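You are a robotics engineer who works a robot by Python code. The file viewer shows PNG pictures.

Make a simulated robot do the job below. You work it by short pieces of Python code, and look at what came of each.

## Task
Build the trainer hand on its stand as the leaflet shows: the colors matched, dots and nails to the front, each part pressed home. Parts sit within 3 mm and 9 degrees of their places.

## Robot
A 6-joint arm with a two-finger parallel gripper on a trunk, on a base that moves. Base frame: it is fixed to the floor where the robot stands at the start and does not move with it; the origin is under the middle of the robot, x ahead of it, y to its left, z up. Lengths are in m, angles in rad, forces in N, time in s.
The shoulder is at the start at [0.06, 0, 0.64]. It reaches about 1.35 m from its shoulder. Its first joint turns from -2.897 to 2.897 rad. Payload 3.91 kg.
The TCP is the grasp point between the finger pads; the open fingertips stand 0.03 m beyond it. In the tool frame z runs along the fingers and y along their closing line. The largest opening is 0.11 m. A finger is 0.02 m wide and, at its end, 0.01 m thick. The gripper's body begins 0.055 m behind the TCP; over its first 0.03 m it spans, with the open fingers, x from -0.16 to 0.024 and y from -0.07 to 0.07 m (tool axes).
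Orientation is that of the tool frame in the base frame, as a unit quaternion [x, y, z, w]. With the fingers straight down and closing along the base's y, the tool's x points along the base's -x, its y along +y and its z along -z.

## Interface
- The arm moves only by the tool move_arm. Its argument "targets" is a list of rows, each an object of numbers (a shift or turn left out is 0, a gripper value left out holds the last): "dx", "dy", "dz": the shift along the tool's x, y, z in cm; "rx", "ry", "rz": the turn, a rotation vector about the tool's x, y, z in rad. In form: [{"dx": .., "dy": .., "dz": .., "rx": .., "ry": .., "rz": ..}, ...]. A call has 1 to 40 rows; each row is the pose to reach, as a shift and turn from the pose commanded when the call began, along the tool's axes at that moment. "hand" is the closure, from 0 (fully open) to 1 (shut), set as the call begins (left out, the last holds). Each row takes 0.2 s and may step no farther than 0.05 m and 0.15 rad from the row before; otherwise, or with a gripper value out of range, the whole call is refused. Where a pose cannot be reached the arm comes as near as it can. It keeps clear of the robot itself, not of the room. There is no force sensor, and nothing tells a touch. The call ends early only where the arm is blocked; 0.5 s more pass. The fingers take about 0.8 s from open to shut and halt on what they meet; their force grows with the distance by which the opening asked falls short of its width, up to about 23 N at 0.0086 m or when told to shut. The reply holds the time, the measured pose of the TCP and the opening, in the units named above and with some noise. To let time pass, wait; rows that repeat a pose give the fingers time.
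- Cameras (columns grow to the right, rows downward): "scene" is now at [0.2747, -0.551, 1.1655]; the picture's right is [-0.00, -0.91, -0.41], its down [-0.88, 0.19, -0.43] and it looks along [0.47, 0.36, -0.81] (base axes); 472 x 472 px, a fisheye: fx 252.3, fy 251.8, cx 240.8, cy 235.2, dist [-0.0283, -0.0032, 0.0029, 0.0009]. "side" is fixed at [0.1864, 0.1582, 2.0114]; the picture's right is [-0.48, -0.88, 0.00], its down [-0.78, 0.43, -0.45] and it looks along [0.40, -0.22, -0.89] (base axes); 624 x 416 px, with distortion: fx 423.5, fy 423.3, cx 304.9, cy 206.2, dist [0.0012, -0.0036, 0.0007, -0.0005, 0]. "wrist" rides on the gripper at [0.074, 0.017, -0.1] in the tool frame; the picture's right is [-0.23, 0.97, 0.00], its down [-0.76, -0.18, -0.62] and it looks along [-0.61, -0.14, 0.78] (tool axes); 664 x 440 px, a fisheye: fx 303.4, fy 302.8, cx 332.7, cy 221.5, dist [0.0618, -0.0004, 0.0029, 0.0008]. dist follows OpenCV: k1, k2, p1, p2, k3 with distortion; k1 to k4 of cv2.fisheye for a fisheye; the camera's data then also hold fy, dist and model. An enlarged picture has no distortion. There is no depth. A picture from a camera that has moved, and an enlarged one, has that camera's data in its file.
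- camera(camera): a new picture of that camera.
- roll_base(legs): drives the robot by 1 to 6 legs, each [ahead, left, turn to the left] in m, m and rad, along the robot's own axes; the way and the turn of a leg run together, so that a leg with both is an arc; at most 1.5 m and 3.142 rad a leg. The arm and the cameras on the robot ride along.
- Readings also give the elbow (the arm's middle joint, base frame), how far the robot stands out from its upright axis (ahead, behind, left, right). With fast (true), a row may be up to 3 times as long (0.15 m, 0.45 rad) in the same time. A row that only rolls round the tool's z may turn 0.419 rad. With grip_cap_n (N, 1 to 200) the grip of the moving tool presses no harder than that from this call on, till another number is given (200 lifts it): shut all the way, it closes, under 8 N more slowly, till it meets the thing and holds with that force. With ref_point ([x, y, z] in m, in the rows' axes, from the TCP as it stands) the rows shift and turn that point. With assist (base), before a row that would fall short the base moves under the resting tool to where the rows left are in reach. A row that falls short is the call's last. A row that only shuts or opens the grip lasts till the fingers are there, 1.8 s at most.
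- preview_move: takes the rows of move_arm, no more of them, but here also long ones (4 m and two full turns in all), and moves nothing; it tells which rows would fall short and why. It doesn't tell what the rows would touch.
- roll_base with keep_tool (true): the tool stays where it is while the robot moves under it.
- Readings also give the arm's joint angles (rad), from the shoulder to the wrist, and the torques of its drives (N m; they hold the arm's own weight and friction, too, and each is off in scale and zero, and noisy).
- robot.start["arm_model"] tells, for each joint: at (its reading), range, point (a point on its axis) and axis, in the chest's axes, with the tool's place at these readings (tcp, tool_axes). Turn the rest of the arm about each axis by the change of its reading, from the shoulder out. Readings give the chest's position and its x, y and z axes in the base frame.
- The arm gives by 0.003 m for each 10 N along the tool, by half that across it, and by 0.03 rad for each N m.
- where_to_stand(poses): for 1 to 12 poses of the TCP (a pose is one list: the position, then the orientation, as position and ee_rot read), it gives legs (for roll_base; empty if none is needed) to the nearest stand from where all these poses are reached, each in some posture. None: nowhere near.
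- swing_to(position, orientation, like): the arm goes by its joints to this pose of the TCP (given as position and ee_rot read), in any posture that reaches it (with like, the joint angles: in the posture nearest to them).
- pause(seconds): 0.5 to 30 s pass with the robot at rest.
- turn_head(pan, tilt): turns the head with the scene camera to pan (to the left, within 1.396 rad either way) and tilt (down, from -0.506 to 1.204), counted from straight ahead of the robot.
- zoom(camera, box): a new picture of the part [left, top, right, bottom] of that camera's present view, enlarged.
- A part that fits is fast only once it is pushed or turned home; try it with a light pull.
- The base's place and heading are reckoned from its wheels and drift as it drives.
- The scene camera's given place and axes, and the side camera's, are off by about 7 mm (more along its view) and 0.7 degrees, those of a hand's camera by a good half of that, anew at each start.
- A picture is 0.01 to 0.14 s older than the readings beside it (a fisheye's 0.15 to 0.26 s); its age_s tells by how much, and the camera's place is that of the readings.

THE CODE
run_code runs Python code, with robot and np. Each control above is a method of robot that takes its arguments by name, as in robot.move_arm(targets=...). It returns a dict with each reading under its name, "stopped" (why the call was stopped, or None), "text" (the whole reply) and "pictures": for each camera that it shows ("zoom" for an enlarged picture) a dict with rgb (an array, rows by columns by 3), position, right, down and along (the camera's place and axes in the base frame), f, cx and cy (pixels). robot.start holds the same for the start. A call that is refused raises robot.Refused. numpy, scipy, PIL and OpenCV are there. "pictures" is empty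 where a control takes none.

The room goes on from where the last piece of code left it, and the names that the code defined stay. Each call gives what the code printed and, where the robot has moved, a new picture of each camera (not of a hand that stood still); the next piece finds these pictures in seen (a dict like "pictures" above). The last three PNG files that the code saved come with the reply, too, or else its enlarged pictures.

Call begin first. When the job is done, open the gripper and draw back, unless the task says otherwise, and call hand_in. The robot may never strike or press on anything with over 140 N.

Request:
begin()

```text
The code runs in /workdir/runs/start0.
clock: 0.0
position: [0.1215, -0.5813, 1.1034]
ee_rot: [0.0, 1.0, 0.0, 0.0]
finger_gap: 0.1101
joint angles: [1.466, -0.014, 0.0, 1.525, 0.0, 1.627, -1.466]
joint torques: [-1.02, -24.14, 2.15, -22.41, -0.1, -0.15, -0.01]
elbow: [0.0616, -0.0388, 1.2293]
robot x, y, heading: [-0.0014, 0.0034, 0.005]
stands out: [0.305, 0.305, 0.305, 0.651]
chest position: [0.0607, -0.0008, 0.6395]
chest axes: [[1.0, 0.0, -0.0012], [0.0, 1.0, 0.002], [0.0012, -0.002, 1.0]]
head pan, tilt: [0.419, -0.487]
at 0 s; pictures: scene, wrist, side
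```

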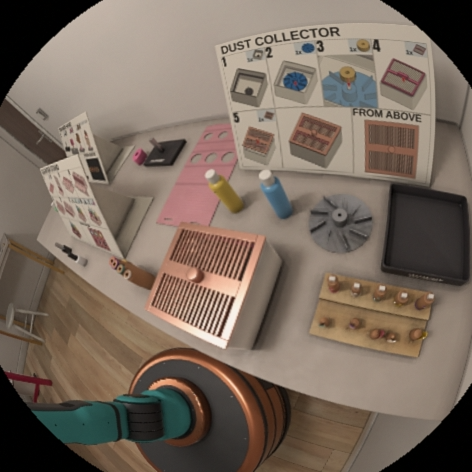

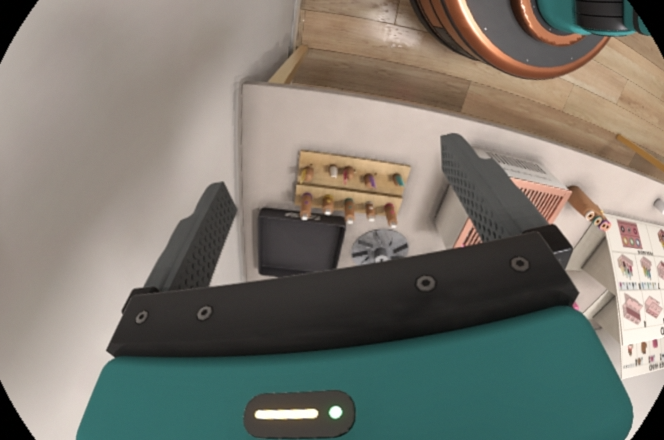

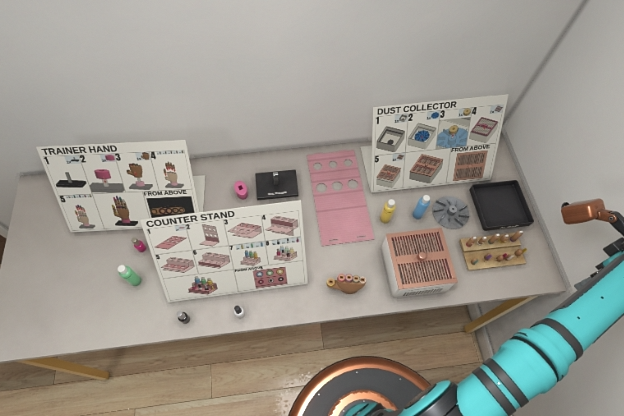

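```python
import numpy as np, cv2
from PIL import Image
print(robot.start.keys())
print(robot.start['arm_model'])
for k,v in robot.start['pictures'].items():
    print(k,{a:b for a,b in v.items() if a!='rgb'})
r=robot.zoom(camera='side',box=[30,130,210,250])
print(r['text'])
r=robot.zoom(camera='side',box=[220,150,320,220])
r=robot.zoom(camera='side',box=[440,210,560,290])
```

```text
dict_keys(['stopped', 'text', 'clock', 'position', 'ee_rot', 'finger_gap', 'joint angles', 'joint torques', 'elbow', 'robot x, y, heading', 'stands out', 'chest position', 'chest axes', 'head pan, tilt', 'pictures', 'arm_model'])
{'at': [1.46677, -0.01326, 0.0, 1.52612, -0.00052, 1.62665, -1.4666], 'range': [[-2.86234, 2.86234], [-1.46608, 2.05949], [0.0, 0.0], [0.03491, 2.56563], [-2.86234, 2.86234], [-2.00713, 2.00713], [-3.00197, 3.00197]], 'point': [[-0.0006, 0.001, -0.1494], [-0.0007, 0.0013, 0.0006], [-0.0012, 0.004, 0.1784], [0.0026, -0.0357, 0.594], [0.0204, -0.2068, 0.6507], [0.0589, -0.5762, 0.673], [0.059, -0.5765, 0.603]], 'axis': [[0.0012, -0.002, -1.0], [0.9946, 0.1039, 0.0009], [0.0, 0.0, 0.0], [0.9946, 0.1039, 0.0009], [0.1036, -0.9928, 0.06], [0.9946, 0.1038, 0.0004], [0.0008, -0.0041, -1.0]], 'slides': [False, False, False, False, False, False, False], 'tcp': [0.0591, -0.5771, 0.468], 'tool_axes': [[-1.0, 0.0003, -0.0008], [0.0003, 1.0, -0.0041], [0.0008, -0.0041, -1.0]]}
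scene {'position': array([ 0.2747, -0.551 ,  1.1655]), 'right': array([-9.000e-04, -9.137e-01, -4.065e-01]), 'down': array([-0.8847,  0.1902, -0.4256]), 'along': array([ 0.4662,  0.3592, -0.8085]), 'f': 252.3, 'cx': 240.8, 'cy': 235.2, 'fy': 251.8, 'dist': array([-0.0283, -0.0032,  0.0029,  0.0009]), 'model': 'fisheye', 'age_s': 0.215}
wrist {'position': array([ 0.0499, -0.5648,  1.2065]), 'right': array([ 0.2275,  0.9738, -0.0011]), 'down': array([ 0.763 , -0.1775,  0.6215]), 'along': array([ 0.605 , -0.1422, -0.7834]), 'f': 303.4, 'cx': 332.7, 'cy': 221.5, 'fy': 302.8, 'dist': array([ 0.0618, -0.0004,  0.0029,  0.0008]), 'model': 'fisheye', 'age_s': 0.186}
side {'position': array([0.1864, 0.1582, 2.0114]), 'right': array([-0.4774, -0.8787,  0.    ]), 'down': array([-0.7828,  0.4253, -0.4541]), 'along': array([ 0.399 , -0.2168, -0.8909]), 'f': 423.5, 'cx': 304.9, 'cy': 206.2, 'fy': 423.3, 'dist': array([ 0.0012, -0.0036,  0.0007, -0.0005,  0.    ]), 'model': 'radial', 'age_s': 0.066}
3.44 times; it has an f, cx and cy of its own
at 0 s; pictures: 002_zoom.png, 003_zoom.png, 004_zoom.png
```

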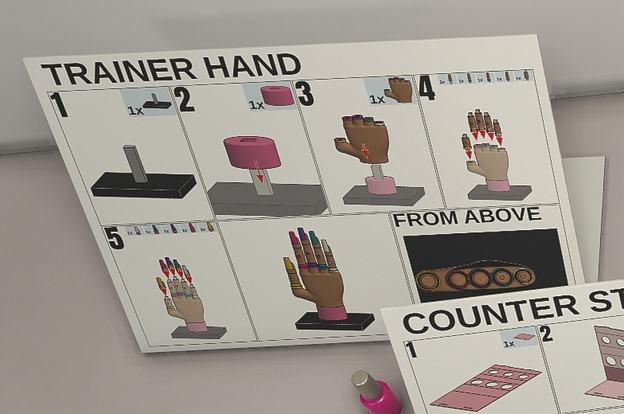

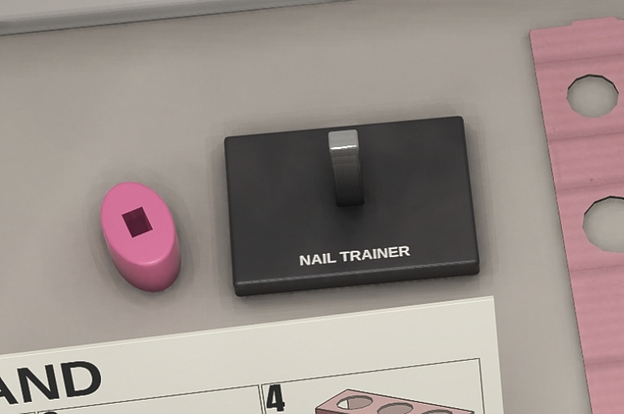

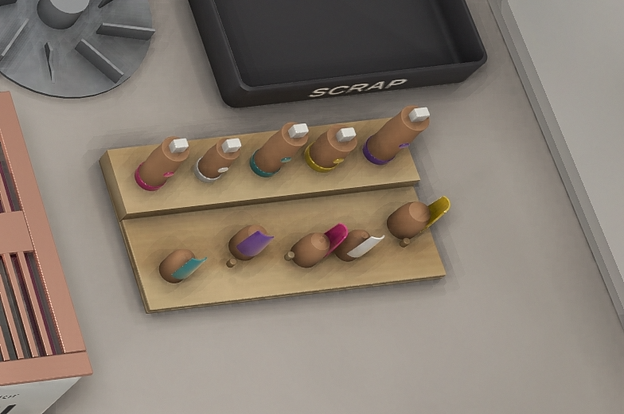

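```python
def save(name,r,cam='zoom'):
    Image.fromarray(r['pictures'][cam]['rgb']).save(name)
def zm(cam,box):
    r=robot.zoom(camera=cam,box=box); return r['pictures']['zoom']
a=zm('side',[90,146,194,215]); b=zm('side',[55,180,159,249]); c=zm('side',[295,250,399,319])
```

```text
at 0 s; pictures: 005_zoom.png, 006_zoom.png, 007_zoom.png
```

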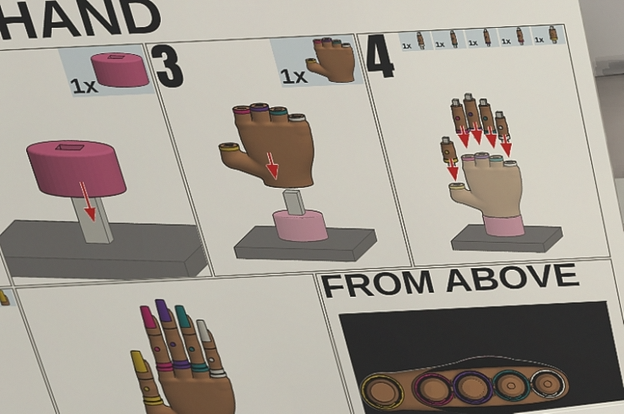

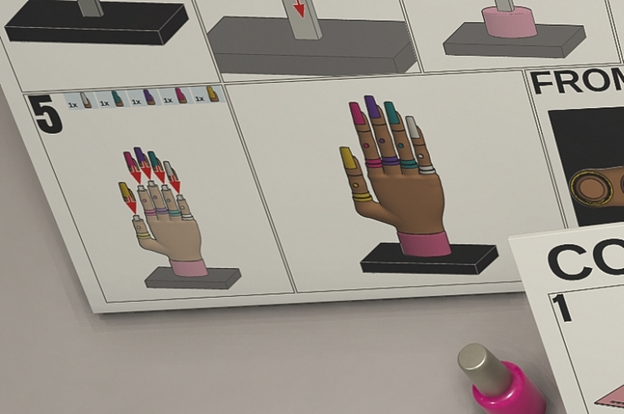

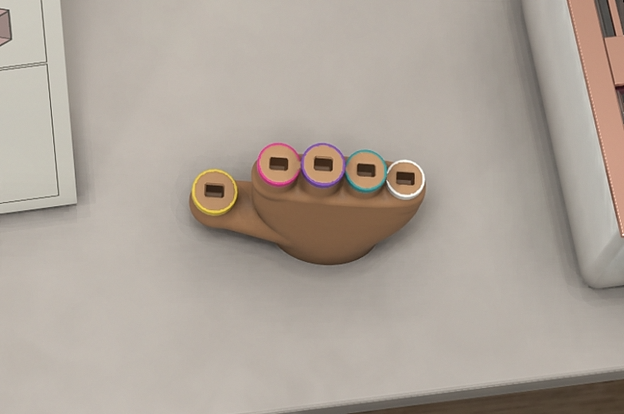

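```python
from scipy.spatial.transform import Rotation as Rot
np.set_printoptions(precision=4,suppress=True,linewidth=150)
def camR(p): 
    M=np.array([p['right'],p['down'],p['along']]).T
    u,s,vt=np.linalg.svd(M); return u@vt
def Kof(p): return np.array([[p['f'],0,p['cx']],[0,p.get('fy',p['f']),p['cy']],[0,0,1.]])
def und(p,uv):
    uv=np.array(uv,float).reshape(-1,1,2); K=Kof(p)
    if p.get('model')=='fisheye': x=cv2.fisheye.undistortPoints(uv,K,np.array(p['dist'],float))
    elif 'dist' in p and p['dist'] is not None: x=cv2.undistortPoints(uv,K,np.array(p['dist'],float))
    else: x=cv2.undistortPoints(uv,K,np.zeros(5))
    return x.reshape(-1,2)
def ray(p,uv):
    x=und(p,uv)[0]; d=camR(p)@np.array([x[0],x[1],1]); return np.array(p['position'],float),d/np.linalg.norm(d)
def proj(p,X):
    X=np.array(X,float).reshape(-1,3); Xc=(X-p['position'])@camR(p); K=Kof(p)
    if p.get('model')=='fisheye': return cv2.fisheye.projectPoints(Xc.reshape(-1,1,3),np.zeros(3),np.zeros(3),K,np.array(p['dist'],float))[0].reshape(-1,2)
    d=np.array(p['dist'],float) if p.get('dist') is not None else np.zeros(5)
    return cv2.projectPoints(Xc,np.zeros(3),np.zeros(3),K,d)[0].reshape(-1,2)
def tri(obs):
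    A=np.zeros((3,3));b=np.zeros(3); rs=[ray(p,uv) for p,uv in obs]
    for o,d in rs:
        M=np.eye(3)-np.outer(d,d);A+=M;b+=M@o
    X=np.linalg.solve(A,b)
    return X,np.array([np.linalg.norm(np.cross(X-o,d)) for o,d in rs])
def onz(p,uv,z):
    o,d=ray(p,uv); return o+d*(z-o[2])/d[2]
P0=robot.start['pictures']; S=P0['side']; C=P0['scene']; W=P0['wrist']
print({k:v for k,v in c.items() if k!='rgb'})
print('rack FL',tri([(S,(468.3,270)),(C,(310,337)),(W,(410,166))]))
print('rack FR',tri([(S,(525.5,263.3)),(C,(421,356)),(W,(299,151))]))
print('table corner',tri([(S,(567,292)),(W,(244,85))]))
print('knob',tri([(S,(422,256)),(C,(194,274))]))
print('post top',tri([(S,(275,173)),(C,(153,140))]))
print('cuff',tri([(S,(242,185.5)),(C,(138,153))]))
print('leaflet corner',tri([(S,(300,201)),(C,(78,153))]))
print('leaflet corner2',tri([(S,(138,215)),(C,(41,166))]))
print('dust leaflet corner',tri([(S,(373,107)),(C,(216,44))]))
print('palm white',tri([(S,(362.5,280)),(C,(127,273))]))
```

```text
{'position': array([0.1864, 0.1582, 2.0114]), 'right': array([-0.4774, -0.8787,  0.    ]), 'down': array([-0.7828,  0.4253, -0.4541]), 'along': array([ 0.399 , -0.2168, -0.8909]), 'f': 2540.5, 'cx': 59.1, 'cy': -262.8, 'age_s': 0.066}
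rack FL (array([ 0.3088, -0.4891,  0.7535]), array([0.0051, 0.0071, 0.0035]))
rack FR (array([ 0.2433, -0.667 ,  0.7479]), array([0.0055, 0.0059, 0.0029]))
table corner (array([ 0.1169, -0.7222,  0.7322]), array([0.0029, 0.0029]))
knob (array([ 0.3984, -0.3392,  0.8648]), array([0.0005, 0.0005]))
post top (array([ 0.8695, -0.1019,  0.8292]), array([0.0001, 0.0001]))
cuff (array([0.8995, 0.0078, 0.7929]), array([0.0003, 0.0003]))
leaflet corner (array([ 0.6528, -0.0807,  1.0223]), array([0.0038, 0.0038]))
leaflet corner2 (array([0.811 , 0.3087, 1.0278]), array([0.0009, 0.0009]))
dust leaflet corner (array([ 0.8295, -0.4265,  1.0202]), array([0.0056, 0.0056]))
palm white (array([ 0.4246, -0.1567,  0.8471]), array([0.001, 0.001]))
at 0 s; pictures: none, as the robot has not moved
```

```python
zt=0.742
for n,uv in dict(FR=(567,292),FL=(5,361),BR=(508,126),BL=(15,177),mid=(322,321),backmid=(300,146)).items(): print(n,onz(S,uv,zt))
for n,uv in dict(standFL=(257.5,197.5),standFR=(296.7,193.8),csFL=(167,302),csFR=(310,283),thR=(204,176),thFL=(71,232),dcFL=(373,192),dcFR=(496,177),bottleY=(385,219),bottleB=(418,215),scrapFL=(485,231),scrapFR=(533,222),boxFL=(392,297),boxFR=(458,288),palm=(350,288),cuff=(243,194)).items(): print(n,onz(S,uv,zt))
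print('TH top right',tri([(S,(186,140)),(C,(85,111))]))
print('dust top right',tri([(S,(508,94)),(C,(436,25))]))
z1=zm('side',[520,170,624,300])
z2=zm('scene',[300,260,440,370])
z3=zm('wrist',[285,140,425,235])
```

```text
FR [ 0.1151 -0.7135  0.742 ]
FL [0.7281 0.831  0.742 ]
BR [ 0.6887 -0.9764  0.742 ]
BL [1.3382 0.6822 0.742 ]
mid [ 0.3962 -0.0133  0.742 ]
backmid [ 0.9789 -0.2522  0.742 ]
standFL [ 0.8611 -0.025   0.742 ]
standFR [ 0.8101 -0.1488  0.742 ]
csFL [0.6685 0.3692 0.742 ]
csFR [ 0.5141 -0.0378  0.742 ]
thR [1.0271 0.1022 0.742 ]
thFL [1.0363 0.5643 0.742 ]
dcFL [ 0.6916 -0.3817  0.742 ]
dcFR [ 0.5373 -0.7914  0.742 ]
bottleY [ 0.5864 -0.3612  0.742 ]
bottleB [ 0.5463 -0.466   0.742 ]
scrapFL [ 0.3941 -0.6246  0.742 ]
scrapFR [ 0.3439 -0.7851  0.742 ]
boxFL [ 0.3572 -0.2353  0.742 ]
boxFR [ 0.284  -0.4286  0.742 ]
palm [ 0.4419 -0.1378  0.742 ]
cuff [0.8969 0.0126 0.742 ]
TH top right (array([0.9764, 0.1122, 1.0276]), array([0.0033, 0.0033]))
dust top right (array([ 0.6721, -0.8272,  1.0188]), array([0.013, 0.013]))
at 0 s; pictures: 008_zoom.png, 009_zoom.png, 010_zoom.png
```

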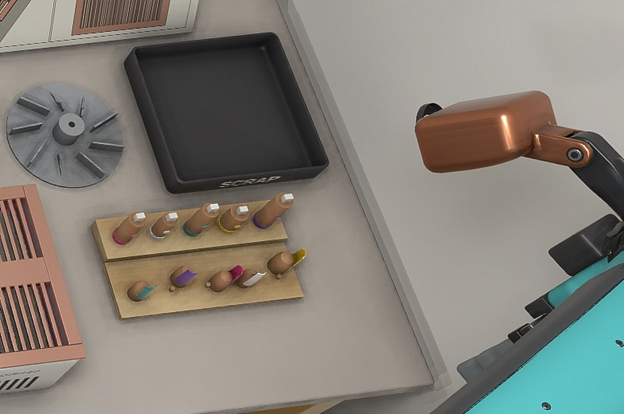

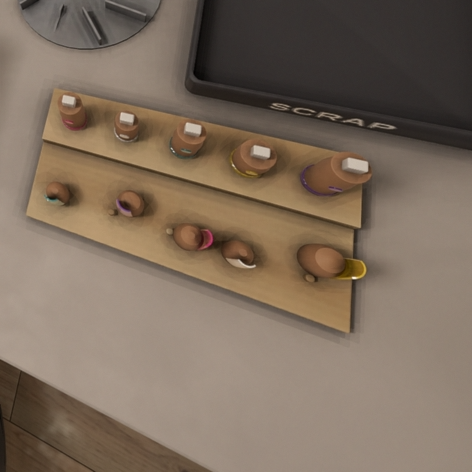

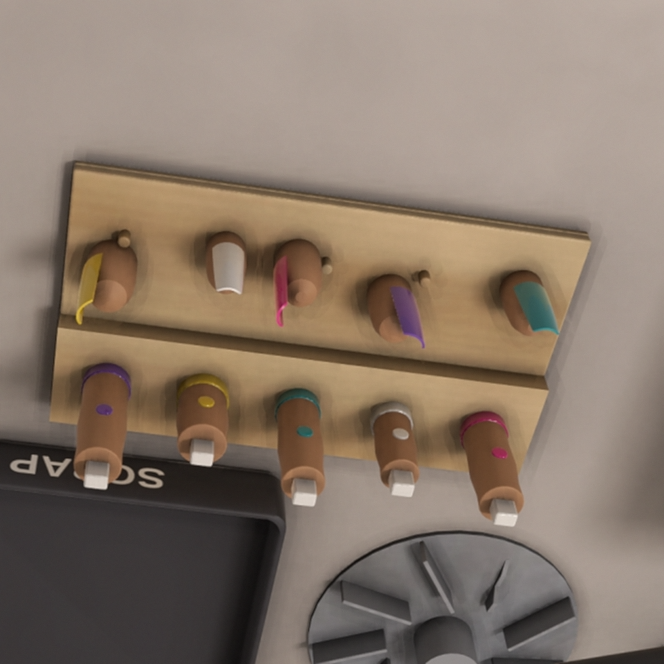

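```python
for i in range(4):
    r=robot.pause(seconds=0.5); print(r['position'],r['ee_rot'],r['finger_gap'],r['joint angles'],r['joint torques'],r['robot x, y, heading'],r['chest position'])
for i in range(3):
    r=robot.camera(camera='wrist'); print(r.keys(), r['pictures']['wrist']['position'],r['pictures']['wrist']['along'])
print(r['text'])
```

```text
[0.1217, -0.5814, 1.1031] [0.0, 1.0, 0.0, -0.001] 0.1101 [1.466, -0.012, 0.0, 1.525, -0.002, 1.627, -1.466] [-1.03, -23.1, 2.68, -23.25, 0.01, 0.0, -0.08] [-0.0014, 0.0034, 0.005] [0.0607, -0.0008, 0.6395]
[0.1217, -0.5814, 1.1031] [0.0, 1.0, 0.0, 0.0] 0.1101 [1.466, -0.012, 0.0, 1.525, -0.002, 1.627, -1.466] [-0.36, -22.93, 2.6, -23.02, -0.09, -0.23, 0.06] [-0.0014, 0.0034, 0.005] [0.0607, -0.0008, 0.6395]
[0.1217, -0.5814, 1.1032] [0.0, 1.0, 0.0, 0.0] 0.1101 [1.466, -0.012, 0.0, 1.525, -0.002, 1.627, -1.466] [-0.95, -22.7, 2.1, -23.49, -0.09, -0.12, 0.0] [-0.0014, 0.0034, 0.005] [0.0607, -0.0008, 0.6395]
[0.1217, -0.5814, 1.1032] [0.0, 1.0, 0.0, 0.0] 0.1101 [1.466, -0.012, 0.0, 1.525, -0.002, 1.627, -1.466] [-1.29, -22.83, 2.41, -22.13, -0.06, -0.2, -0.09] [-0.0014, 0.0034, 0.005] [0.0607, -0.0008, 0.6395]
dict_keys(['stopped', 'text', 'taken', 'pictures']) [ 0.0501 -0.565   1.2064] [ 0.6042 -0.1414 -0.7841]
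dict_keys(['stopped', 'text', 'taken', 'pictures']) [ 0.0501 -0.565   1.2064] [ 0.6042 -0.1414 -0.7841]
dict_keys(['stopped', 'text', 'taken', 'pictures']) [ 0.0501 -0.565   1.2064] [ 0.6042 -0.1414 -0.7841]
taken
at 2 s; pictures: scene, wrist, side
```

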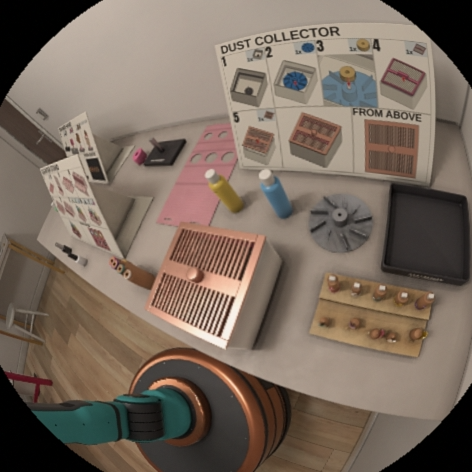

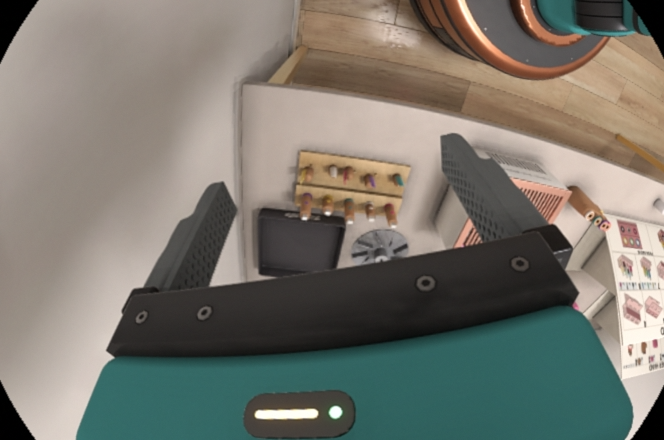

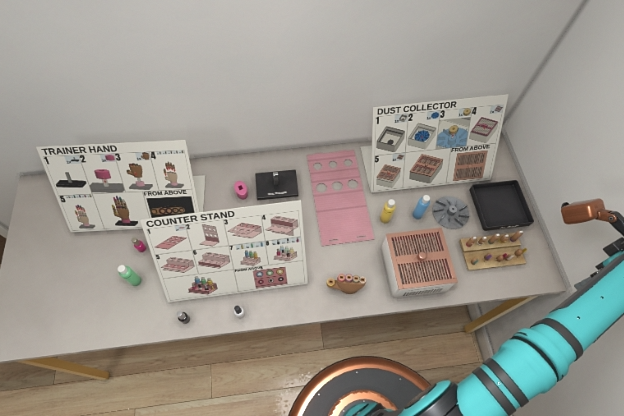

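```python
TA=np.radians(-21.65)
V=np.array([np.cos(TA),np.sin(TA),0]); U=np.array([np.sin(TA),-np.cos(TA),0]); Z=np.array([0,0,1.])
def uv2b(u,v,z): return u*U+v*V+z*Z
def b2uv(p): p=np.array(p); return np.array([p@U,p@V,p[2]])
def Rtool(phi,tilt=0.):
    # phi: base heading of the outrigger (tool -x); tilt>0 raises the outrigger
    return Rot.from_euler('z',phi).as_matrix()@Rot.from_euler('y',-tilt).as_matrix()@np.diag([-1.,1,-1])
PHI_R=TA-np.pi/2; PHI_L=TA+np.pi/2; PHI_B=TA
last=r=robot.pause(seconds=0.5)
def meas(r=None):
    r=r or last
    return np.array(r['position']),Rot.from_quat(r['ee_rot']).as_matrix()
cmd=[np.array([0.1215,-0.5813,1.1034]),np.diag([-1.,1,-1])]
def rows_to(poses):
    p0,R0=cmd; out=[]
    for p,R in poses:
        d=R0.T@(p-p0)*100; rv=Rot.from_matrix(R0.T@R).as_rotvec()
        out.append(dict(dx=float(d[0]),dy=float(d[1]),dz=float(d[2]),rx=float(rv[0]),ry=float(rv[1]),rz=float(rv[2])))
    return out
def show(r=None):
    r=r or last; p,R=meas(r)
    print('t=%.1f'%r['clock'],'uvz',b2uv(p),'err(mm uvz)',(b2uv(p)-b2uv(cmd[0]))*1000,'rot err',Rot.from_matrix(R@cmd[1].T).as_rotvec(),'gap',r['finger_gap'],'stopped',r['stopped'])
def goto(p,R=None,step=0.04,rstep=0.12,hand=None,cap=None,hold=1,quiet=False,ease=True):
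    global last
    p=np.array(p,float); R=cmd[1] if R is None else R
    p0,R0=cmd[0].copy(),cmd[1].copy()
    rv=Rot.from_matrix(R0.T@R).as_rotvec()
    n=max(np.linalg.norm(p-p0)/step,np.linalg.norm(rv)/rstep,1e-6)
    if ease and n>2:
        n=int(np.ceil(n))+2
        w=np.ones(n); w[0]=w[-1]=1/3; w[1]=w[-2]=2/3; s=np.cumsum(w)/w.sum()
    else:
        n=int(np.ceil(n)); s=np.arange(1,n+1)/n
    s=list(s)+[1.]*hold
    poses=[(p0+(p-p0)*a,R0@Rot.from_rotvec(rv*a).as_matrix()) for a in s]
    while poses:
        ch,poses=poses[:40],poses[40:]
        kw={}
        if hand is not None: kw['hand']=float(hand)
        if cap is not None: kw['grip_cap_n']=cap
        last=robot.move_arm(targets=rows_to(ch),**kw)
        cmd[0],cmd[1]=ch[-1][0].copy(),ch[-1][1].copy()
        if last['stopped']:
            print('STOPPED',last['text']); cmd[0],cmd[1]=meas(); raise RuntimeError('stopped')
    if not quiet: show()
    return last
def gouv(u,v,z,R=None,**k): return goto(uv2b(u,v,z),R,**k)
print(b2uv(cmd[0]))
gouv(0.35,0.42,1.15)
gouv(0.05,0.60,1.15,Rtool(PHI_B))
print(last['text'])
```

```text
[0.4955 0.3274 1.1034]
t=5.2 uvz [0.3482 0.4186 1.1523] err(mm uvz) [-1.7723 -1.3959  2.3   ] rot err [0. 0. 0.] gap 0.1101 stopped None
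t=8.2 uvz [0.048  0.5986 1.1493] err(mm uvz) [-1.9754 -1.3502 -0.7   ] rot err [-0.002   0.0004 -0.0005] gap 0.1101 stopped None
clock: 8.2
position: [0.5387, -0.2655, 1.1493]
ee_rot: [0.188, 0.982, -0.001, 0.0]
finger_gap: 0.1101
joint angles: [0.508, -0.063, 0.0, 1.492, -0.002, 1.71, -0.129]
joint torques: [-0.6, -20.15, 1.85, -22.61, -0.2, -0.29, 0.01]
elbow: [0.0702, -0.003, 1.2362]
joints allow a turn about the tool's z of: [3.142, -2.793]
robot x, y, heading: [-0.0014, 0.0034, 0.005]
stands out: [0.709, 0.305, 0.305, 0.342]
chest position: [0.0608, -0.0011, 0.637]
chest axes: [[1.0, 0.0001, -0.0025], [-0.0001, 1.0, 0.0008], [0.0025, -0.0008, 1.0]]
head pan, tilt: [0.419, -0.487]
at 8 s; pictures: scene, wrist, side
```

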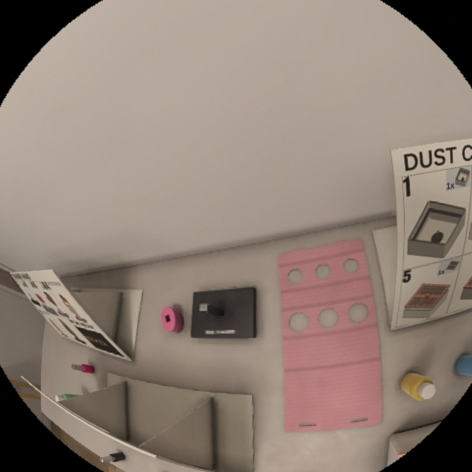

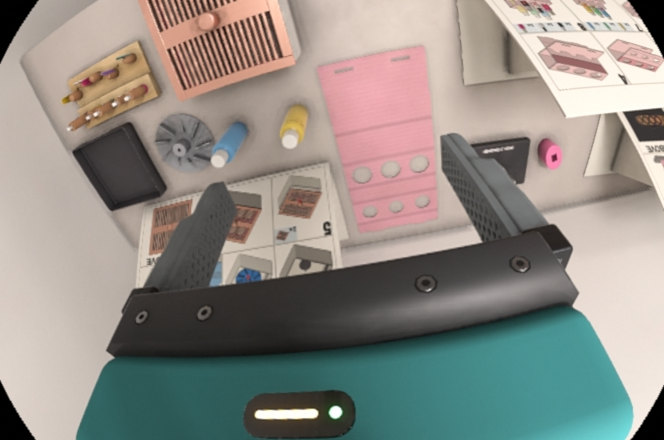

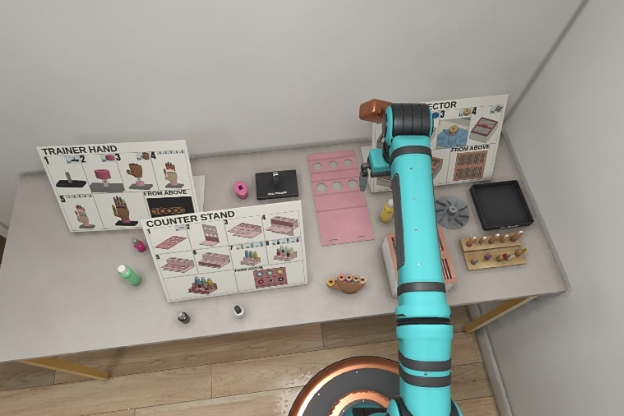

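```python
r=robot.turn_head(pan=0,tilt=1.0); last=r
sc=r['pictures']['scene']; p,R=meas(r)
print(R.T@(sc['position']-p), R.T@camR(sc))
gouv(-0.05,0.62,1.15,Rtool(PHI_R))
sc=last['pictures']['scene']; p,R=meas()
print(R.T@(sc['position']-p), R.T@camR(sc))
sc=last['pictures']['wrist']
print(R.T@(sc['position']-p), R.T@camR(sc))
print(last['text'])
z=zm('side',[290,110,470,230])
```

```text
Traceback (most recent call last):
  File "code7", line 3, in <module>
    sc=r['pictures']['scene']; p,R=meas(r)
       ~~~~~~~~~~~~~^^^^^^^^^
KeyError: 'scene'
at 10 s; pictures: scene, wrist, side
```

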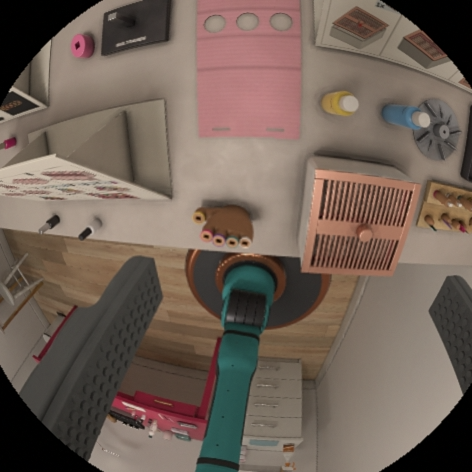

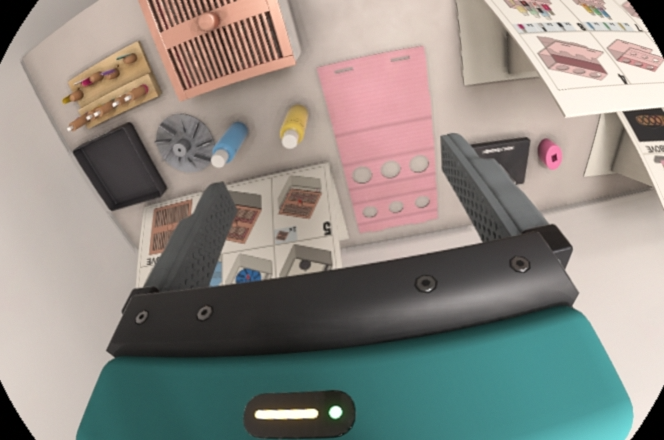

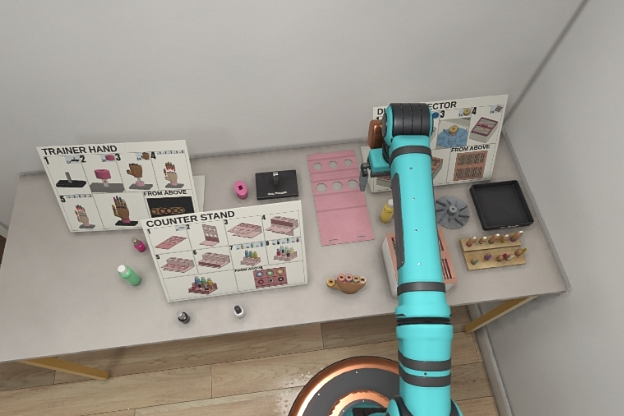

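```python
def cam(name): return robot.camera(camera=name)['pictures'][name]
def intool(sc):
    p,R=meas(); return R.T@(sc['position']-p), R.T@camR(sc)
print(last['text'])
print(*intool(cam('scene')),sep='\n'); print(*intool(cam('wrist')),sep='\n')
gouv(-0.05,0.62,1.15,Rtool(PHI_R))
print(*intool(cam('scene')),sep='\n'); print(*intool(cam('wrist')),sep='\n')
print(last['text'])
z=zm('side',[290,110,470,230])
```

```text
clock: 9.8
position: [0.5386, -0.2656, 1.1493]
ee_rot: [0.188, 0.982, -0.001, 0.0]
finger_gap: 0.1101
joint angles: [0.508, -0.063, 0.0, 1.492, -0.002, 1.71, -0.131]
joint torques: [-0.2, -20.13, 2.19, -22.87, -0.32, -0.16, -0.18]
elbow: [0.0702, -0.003, 1.2362]
robot x, y, heading: [-0.0014, 0.0034, 0.005]
stands out: [0.655, 0.305, 0.305, 0.335]
chest position: [0.0608, -0.0011, 0.637]
chest axes: [[1.0, 0.0, -0.0025], [0.0, 1.0, 0.0008], [0.0025, -0.0008, 1.0]]
head pan, tilt: [0.136, 0.522]
cut short: leg 1
[-0.0579  0.0132 -0.0347]
[[-0.0011  0.866   0.5   ]
 [-0.9907 -0.0688  0.117 ]
 [ 0.1357 -0.4952  0.8581]]
[ 0.0717  0.0184 -0.1019]
[[-0.2253 -0.7628 -0.6061]
 [ 0.9743 -0.1767 -0.1398]
 [-0.0004 -0.622   0.783 ]]
t=13.4 uvz [-0.0502  0.6196  1.1522] err(mm uvz) [-0.2276 -0.4226  2.2   ] rot err [-0.0017  0.0061  0.0025] gap 0.1101 stopped None
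[-0.0577  0.0124 -0.0327]
[[ 0.0001  0.8661  0.4999]
 [-0.9907 -0.0678  0.1178]
 [ 0.1359 -0.4953  0.858 ]]
[ 0.0753  0.0181 -0.0994]
[[-0.2278 -0.7615 -0.6069]
 [ 0.9737 -0.1779 -0.1423]
 [ 0.0004 -0.6233  0.782 ]]
clock: 13.4
position: [0.5944, -0.1819, 1.1522]
ee_rot: [0.827, 0.563, -0.003, -0.001]
finger_gap: 0.1101
joint angles: [0.328, -0.033, 0.0, 1.459, -0.002, 1.717, 1.618]
joint torques: [-0.69, -22.03, 2.78, -21.55, -0.31, -0.14, -0.05]
elbow: [0.0828, -0.0073, 1.2343]
joints allow a turn about the tool's z of: [1.396, -4.538]
robot x, y, heading: [-0.0014, 0.0034, 0.005]
stands out: [0.663, 0.305, 0.305, 0.305]
chest position: [0.0609, -0.001, 0.637]
chest axes: [[1.0, 0.0, -0.0027], [0.0, 1.0, 0.0006], [0.0027, -0.0006, 1.0]]
head pan, tilt: [0.136, 0.522]
at 13 s; pictures: scene, wrist, side, 030_zoom.png
```

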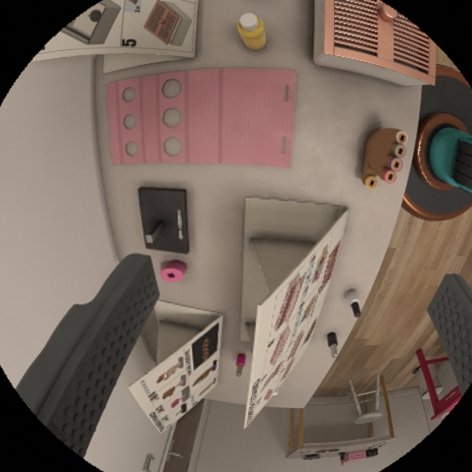

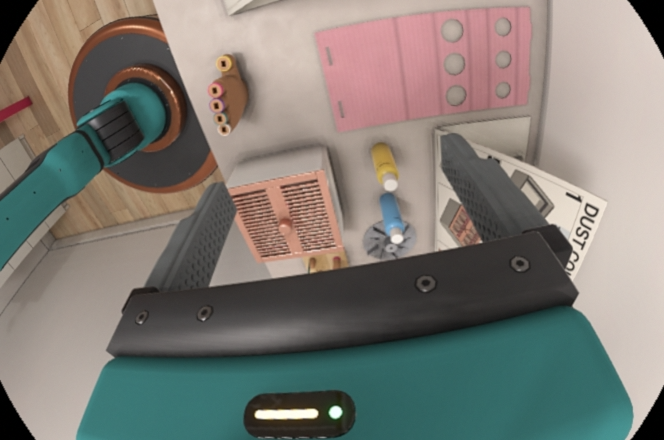

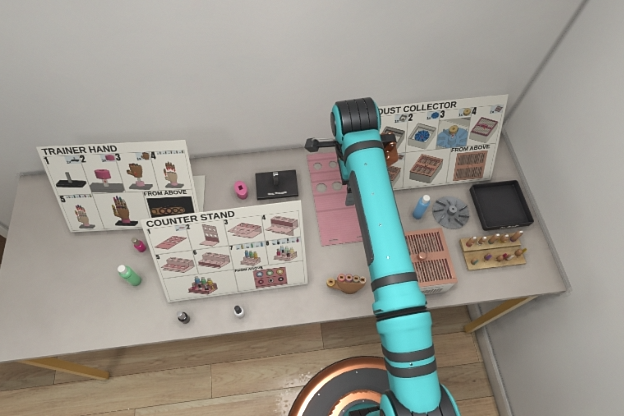

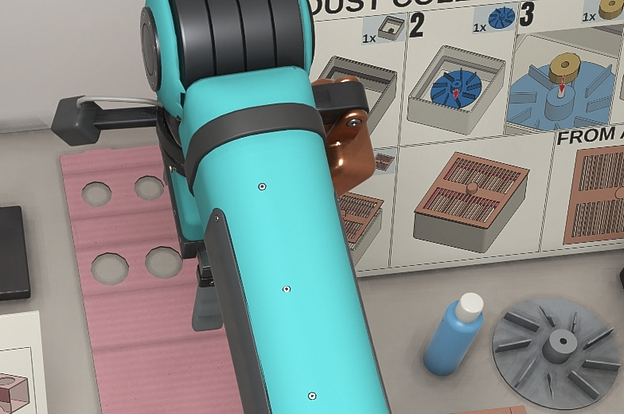

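```python
last=robot.turn_head(pan=0,tilt=0.35); print(last['head pan, tilt'],last['stopped'],last['text'][-60:])
LOG=[]
def snap(tag=''):
    global last
    last=robot.pause(seconds=0.5)
    e=dict(tag=tag,cmd=(cmd[0].copy(),cmd[1].copy()),r={k:v for k,v in last.items() if k not in('text','pictures')},wrist=cam('wrist'),scene=cam('scene'))
    LOG.append(e); return e
def zat(camname,X,half,base=None):
    # zoom centred on base point X, half-size in px of the plain picture
    base=base or cam(camname); c=proj(base,X)[0]; H,Wd=base['rgb'].shape[:2]
    x0=min(max(c[0]-half,0),Wd-2*half); y0=min(max(c[1]-half,0),H-2*half)
    return zm(camname,[int(round(x0)),int(round(y0)),int(round(x0))+2*half,int(round(y0))+2*half])
RR=Rtool(PHI_R)
gouv(-0.15,0.84,1.15,RR)
e=snap('s0'); print(*intool(e['scene']),sep='\n')
gouv(-0.26,0.84,1.0,RR)
e=snap('s1')
e['zw']=zat('wrist',uv2b(-0.27,0.84,0.78),110); e['zs']=zat('scene',uv2b(-0.27,0.84,0.78),100)
```

```text
[0.0, 0.351] None .0006], [0.0027, -0.0006, 1.0]]
head pan, tilt: [0.0, 0.351]
t=16.8 uvz [-0.1487  0.8378  1.151 ] err(mm uvz) [ 1.3359 -2.2482  1.    ] rot err [-0.0006  0.0044  0.0036] gap 0.1101 stopped None
[-0.0739  0.0003 -0.0287]
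[[-0.0002  0.9394  0.343 ]
 [-1.      0.0003 -0.0015]
 [-0.0016 -0.343   0.9394]]
t=19.7 uvz [-0.2604  0.8389  1.004 ] err(mm uvz) [-0.3758 -1.0802  4.    ] rot err [-0.0006  0.0044  0.0036] gap 0.1101 stopped None
at 20 s; pictures: scene, wrist, side, 042_zoom.png, 044_zoom.png
```

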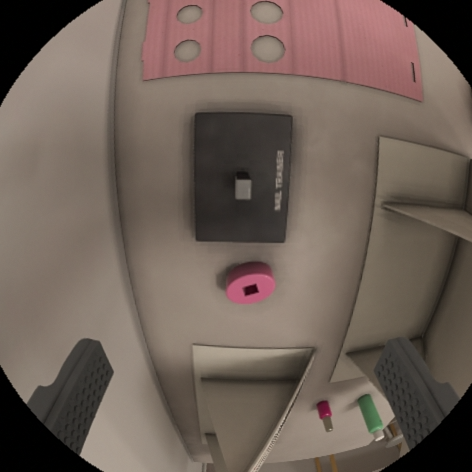

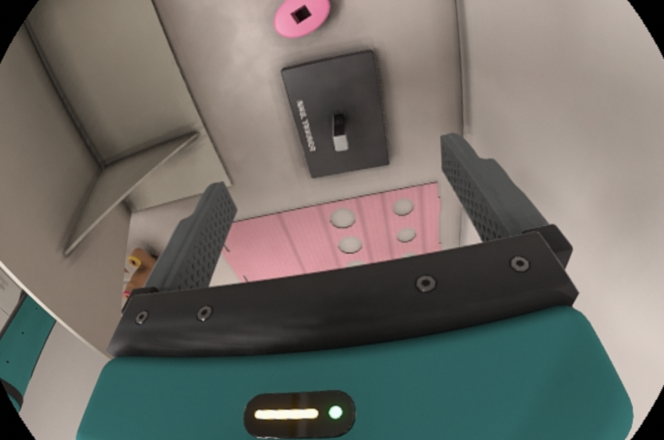

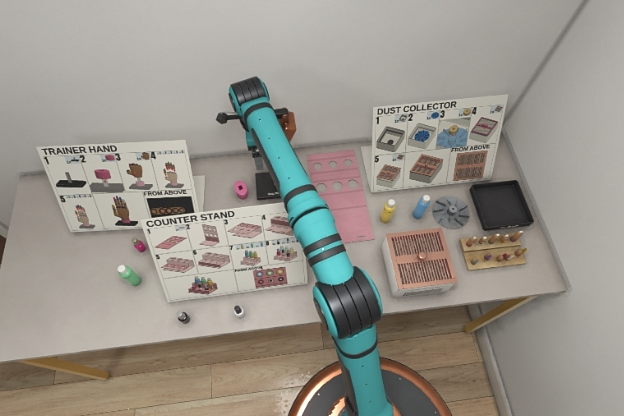

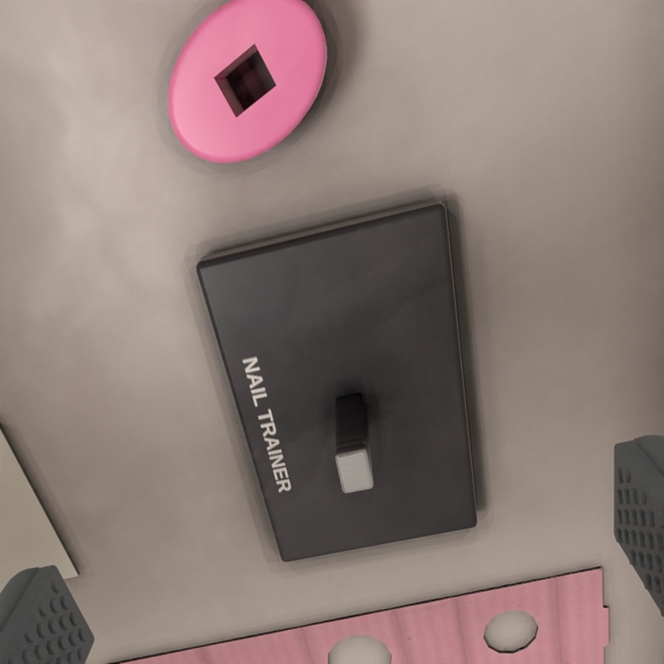

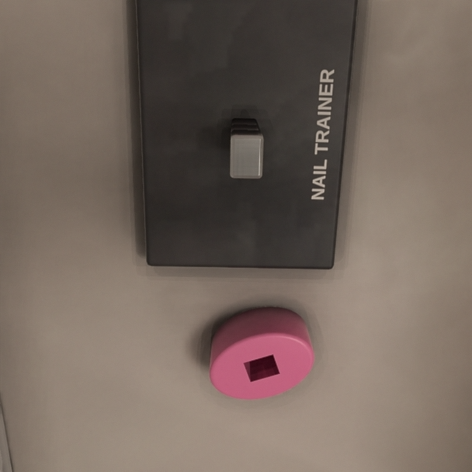

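```python
gouv(-0.20,0.80,1.12,RR,quiet=True); snap('c')
def Rg(phi,tilt=0,roll=0): return Rtool(phi,tilt)@Rot.from_euler('x',roll).as_matrix()
plan=[(0.0,0.70,1.12,PHI_R,0,0),(0.05,0.62,1.02,PHI_R,0,0),(0.15,0.55,1.02,PHI_R,0,0),(0.25,0.58,1.0,PHI_R,0,0),(0.2,0.58,1.05,PHI_R,0.35,0),
(0.2,0.58,1.05,PHI_R,-0.3,0),(0.2,0.55,1.05,PHI_R,0,0.3),(0.2,0.60,1.05,PHI_R,0,-0.3),(0.2,0.55,1.02,PHI_R+0.8,0,0),(0.2,0.55,1.02,PHI_B,0,0),(0.25,0.55,1.05,PHI_B,0.35,0),(0.15,0.60,1.08,PHI_B,-0.25,0.2),
(0.2,0.55,1.02,PHI_B+0.8,0,0),(0.22,0.55,1.02,PHI_L,0,0),(0.32,0.55,1.0,PHI_L,0,0),(0.32,0.55,1.0,PHI_B,0,0),(0.32,0.52,1.0,PHI_R,0,0)]
for u,v,z,ph,ti,ro in plan:
    gouv(u,v,z,Rg(ph,ti,ro),quiet=True); e=snap('c')
for e in LOG:
    p,R=e['cmd']; pm,Rm=meas(e['r'])
    print('read',(R.T@(pm-p)*1000).round(1),(Rot.from_matrix(R.T@Rm).as_rotvec()*1000).round(1),'wr',(R.T@(e['wrist']['position']-p)*1000).round(1),(Rot.from_matrix((R.T@camR(e['wrist']))@(LOG[0]['cmd'][1].T@camR(LOG[0]['wrist'])).T).as_rotvec()*1000).round(1),'sc',(R.T@(e['scene']['position']-p)*1000).round(1),(Rot.from_matrix((R.T@camR(e['scene']))@(LOG[0]['cmd'][1].T@camR(LOG[0]['scene'])).T).as_rotvec()*1000).round(1))
```

```text
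read [-1.9 -1.5 -1.2] [ 3.9 -2.2 -3.6] wr [  74.7   16.5 -102.8] [0. 0. 0.] sc [-75.7  -0.8 -30.1] [0. 0. 0.]
read [ 0.3 -1.  -4. ] [ 3.9 -2.2 -3.6] wr [  75.5   16.6 -104.5] [-1.4 -1.7  0. ] sc [-74.   -0.4 -32.2] [-0.3 -0.4 -0. ]
read [ 0.1 -1.7 -1.8] [ 3.9 -2.2 -3.6] wr [  75.1   18.8 -101.9] [-0.9 -3.   0.7] sc [-74.8   0.5 -30.1] [-0.3 -0.2  0. ]
read [-0.4 -0.6 -0.9] [ 3.9 -2.2 -3.6] wr [  74.7   18.1 -102.8] [ 0.  -1.8 -0.1] sc [-74.8   0.1 -30.7] [ 0.1  0.1 -0.1]
read [ 0.3 -3.6 -2.8] [ 3.9 -2.2 -3.6] wr [  75.5   14.9 -105.4] [-0.6 -2.6  0.4] sc [-74.3  -3.2 -31.7] [ 0.   0.1 -0.1]
read [ 0.7 -0.3 -4.4] [ 6.7 -2.7 -3.6] wr [  75.6   18.8 -105.1] [-0.2 -2.4  0.4] sc [-74.4  -0.  -33. ] [0.  0.2 0. ]
read [ 1.6 -0.5 -0.8] [ 6.7 -2.7 -3.6] wr [  75.6   16.8 -102.3] [-2.9 -3.   1.4] sc [-73.4  -1.  -30.8] [-0.1  0.2 -0.1]
read [-0.6 -0.8 -0.2] [ 0.4 -1.8 -2.3] wr [  74.1   17.8 -103. ] [-2.7 -2.   1.7] sc [-75.5  -1.2 -29.9] [-3.4 -0.2  1.6]
read [ 2.1 -2.4 -0.8] [ 2.5 -2.6 -3.5] wr [  76.9   16.4 -102.8] [-2.5 -2.4  2.1] sc [-73.3  -2.  -31.3] [-3.  -1.1  1.7]
read [-0.2 -2.9 -0.9] [2.5 2.2 4.8] wr [  74.5   15.9 -103. ] [-4.9  0.1  8.8] sc [-75.   -2.6 -30.7] [-3.7  3.6  7.8]
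read [ 0.4 -1.  -3.4] [2.8 1.6 2. ] wr [  75.1   17.5 -104.3] [-2.2  2.   5.8] sc [-74.1  -0.9 -32.3] [-1.5  4.   4.9]
read [ 2.   1.3 -3.4] [2.8 0.6 4.6] wr [  74.7   20.2 -102.7] [-4.9  1.1  9.6] sc [-73.2   0.3 -31.3] [-3.3  1.9  9.4]
read [ 1.1  0.3 -2.7] [2.7 3.6 2.4] wr [  73.1   19.1 -103.4] [-2.3  2.9  5.9] sc [-74.1   0.1 -31. ] [-0.9  5.9  6.3]
read [-0.9  0.3 -4.7] [3.6 3.4 1.5] wr [  70.5   17.8 -106.1] [-0.5  3.2  6. ] sc [-75.3  -0.1 -32.5] [0.  5.  5.2]
read [ 0.4  0.4 -1.3] [ 2.2  0.7 -0.2] wr [  73.3   19.6 -103.5] [-2.7 -2.7  4. ] sc [-73.6   1.1 -31.1] [-2.   1.5  4.4]
read [ 0.9  1.9 -2.7] [ 2.   0.4 -3.3] wr [  73.2   18.6 -104.7] [-6.5  0.3  1.9] sc [-73.6   2.  -32.5] [-5.6  3.1  1.6]
read [-0.2  1.4 -1.9] [-0.5 -2.8 -0.8] wr [  71.5   17.7 -104.1] [-5.8 -1.   2.7] sc [-74.9   1.6 -31.6] [-5.2  1.   4.1]
read [ 0.   1.3 -0.6] [-0.5 -2.8 -0.8] wr [  70.9   17.5 -103.9] [-8.4 -2.4  3.7] sc [-75.6   1.4 -30.7] [-5.2  1.1  4.4]
read [ 0.1 -0.4 -1.6] [-0.8  6.3  0.5] wr [  72.6   18.7 -105.2] [-8.1  5.6  3.6] sc [-74.1  -0.5 -31.1] [-7.6  7.8  3.5]
read [-0.  -2.4 -2.7] [ 1.1 -1.7  2. ] wr [  75.3   17.3 -103.8] [-6.1 -1.6  2.1] sc [-74.7  -1.3 -31.2] [-3.9  1.2  4. ]
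at 66 s; pictures: scene, wrist, side
```

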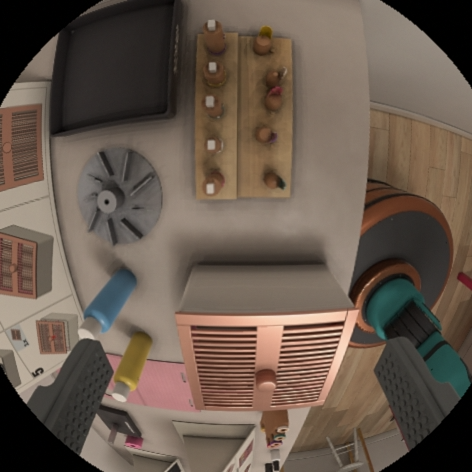

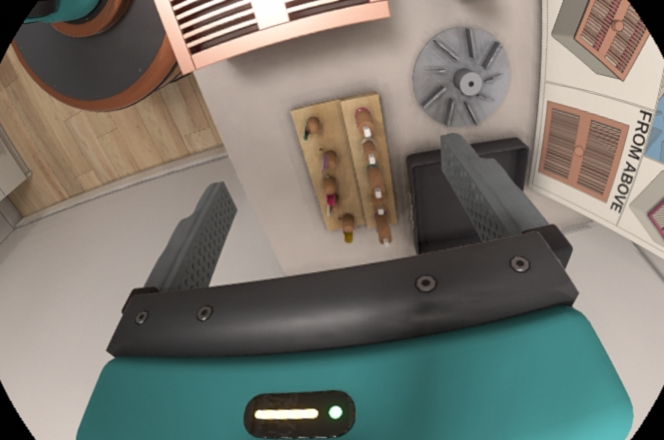

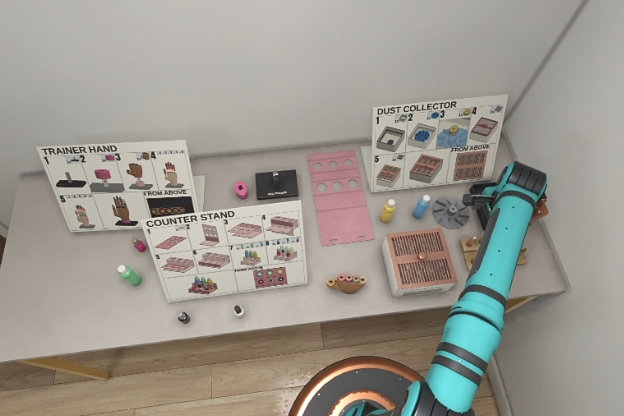

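```python
import time, itertools
from scipy.optimize import least_squares
from scipy.sparse import lil_matrix
def mask_for(name,shape):
    m=np.full(shape[:2],255,np.uint8)
    if name=='wrist':
        for poly in ([(0,440),(70,440),(100,345),(120,285),(205,175),(242,180),(242,272),(450,240),(435,130),(470,128),(575,220),(590,300),(640,380),(640,440)],):
            cv2.fillPoly(m,[np.array(poly,np.int32)],0)
        yy,xx=np.mgrid[:shape[0],:shape[1]]; m[np.hypot(xx-332.7,yy-221.5)>350]=0
    else:
        cv2.fillPoly(m,[np.array([(75,332),(105,332),(120,372),(75,472),(0,472),(20,380)],np.int32)],0)
        cv2.fillPoly(m,[np.array([(385,332),(415,332),(472,390),(472,472),(410,472),(370,372)],np.int32)],0)
        yy,xx=np.mgrid[:shape[0],:shape[1]]; m[np.hypot(xx-240.8,yy-235.2)>265]=0
    return m
sift=cv2.SIFT_create(contrastThreshold=0.02,enable_precise_upscale=True)
def feats(p,name):
    g=cv2.cvtColor(p['rgb'],cv2.COLOR_RGB2GRAY)
    k,d=sift.detectAndCompute(g,mask_for(name,g.shape))
    uv=np.array([a.pt for a in k]); sz=np.array([a.size for a in k]); ok=sz<8
    uv=uv[ok]; d=d[ok]; d=np.sqrt(d/d.sum(1,keepdims=True))
    x=und(p,uv); b=np.c_[x,np.ones(len(x))]; b/=np.linalg.norm(b,axis=1,keepdims=True)
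    return uv,b,d.astype(np.float32)
t0=time.time()
VW=[(i,n,e[n])+feats(e[n],n) for i,e in enumerate(LOG) for n in('wrist','scene')]
print([len(v[3]) for v in VW],time.time()-t0)
par={}
def find(a):
    while par.setdefault(a,a)!=a: par[a]=par[par[a]]; a=par[a]
    return a
nm=0
for a,b in itertools.combinations(range(len(VW)),2):
    A,B=VW[a],VW[b]; da=A[4]@camR(A[2]).T; db=B[4]@camR(B[2]).T; t=B[2]['position']-A[2]['position']
    if np.linalg.norm(t)<0.02: continue
    Sx=A[5]@B[5].T; j=Sx.argmax(1); i=np.arange(len(j)); mut=Sx.argmax(0)[j]==i
    s=np.sort(Sx,1)[:,-2:]; dd=np.sqrt(np.maximum(2-2*s,1e-9)); ok=mut&(dd[:,1]<0.75*dd[:,0])
    for ii in i[ok]:
        n=np.cross(t,da[ii]); n/=np.linalg.norm(n)
        if abs(n@db[j[ii]])<0.02+0.008/0.3:
            par[find((a,ii))]=find((b,j[ii])); nm+=1
tr={}
for k in list(par): tr.setdefault(find(k),[]).append(k)
TR=[]
for t in tr.values():
    if len(t)<3 or len(set(a for a,_ in t))<len(t): continue
    X,res=tri([(VW[a][2],VW[a][3][i]) for a,i in t]); q=b2uv(X)
    if res.max()<0.012 and 0.72<X[2]<1.05 and 0.36<q[1]<1.02: TR.append((X,t))
print(nm,len(TR),sum(len(t) for _,t in TR),time.time()-t0)
print(np.bincount([a for _,t in TR for a,i in t]))
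```

```text
[395, 374, 194, 188, 383, 358, 580, 823, 866, 724, 1172, 704, 916, 721, 971, 743, 1200, 878, 831, 740, 1030, 1094, 708, 849, 524, 676, 694, 800, 525, 718, 954, 806, 1203, 608, 1087, 611, 503, 573, 706, 657] 7.309231996536255
24891 918 4771 13.76726746559143
[ 23  30  11  18  16  30  30 104  81 101 207 124 180 144 242 208 217 166 146  94 207 326  85 123  54  92 168 224  64  74 180 114 206 103 190 106  51
  38 120  74]
at 66 s; pictures: none, as the robot has not moved
```

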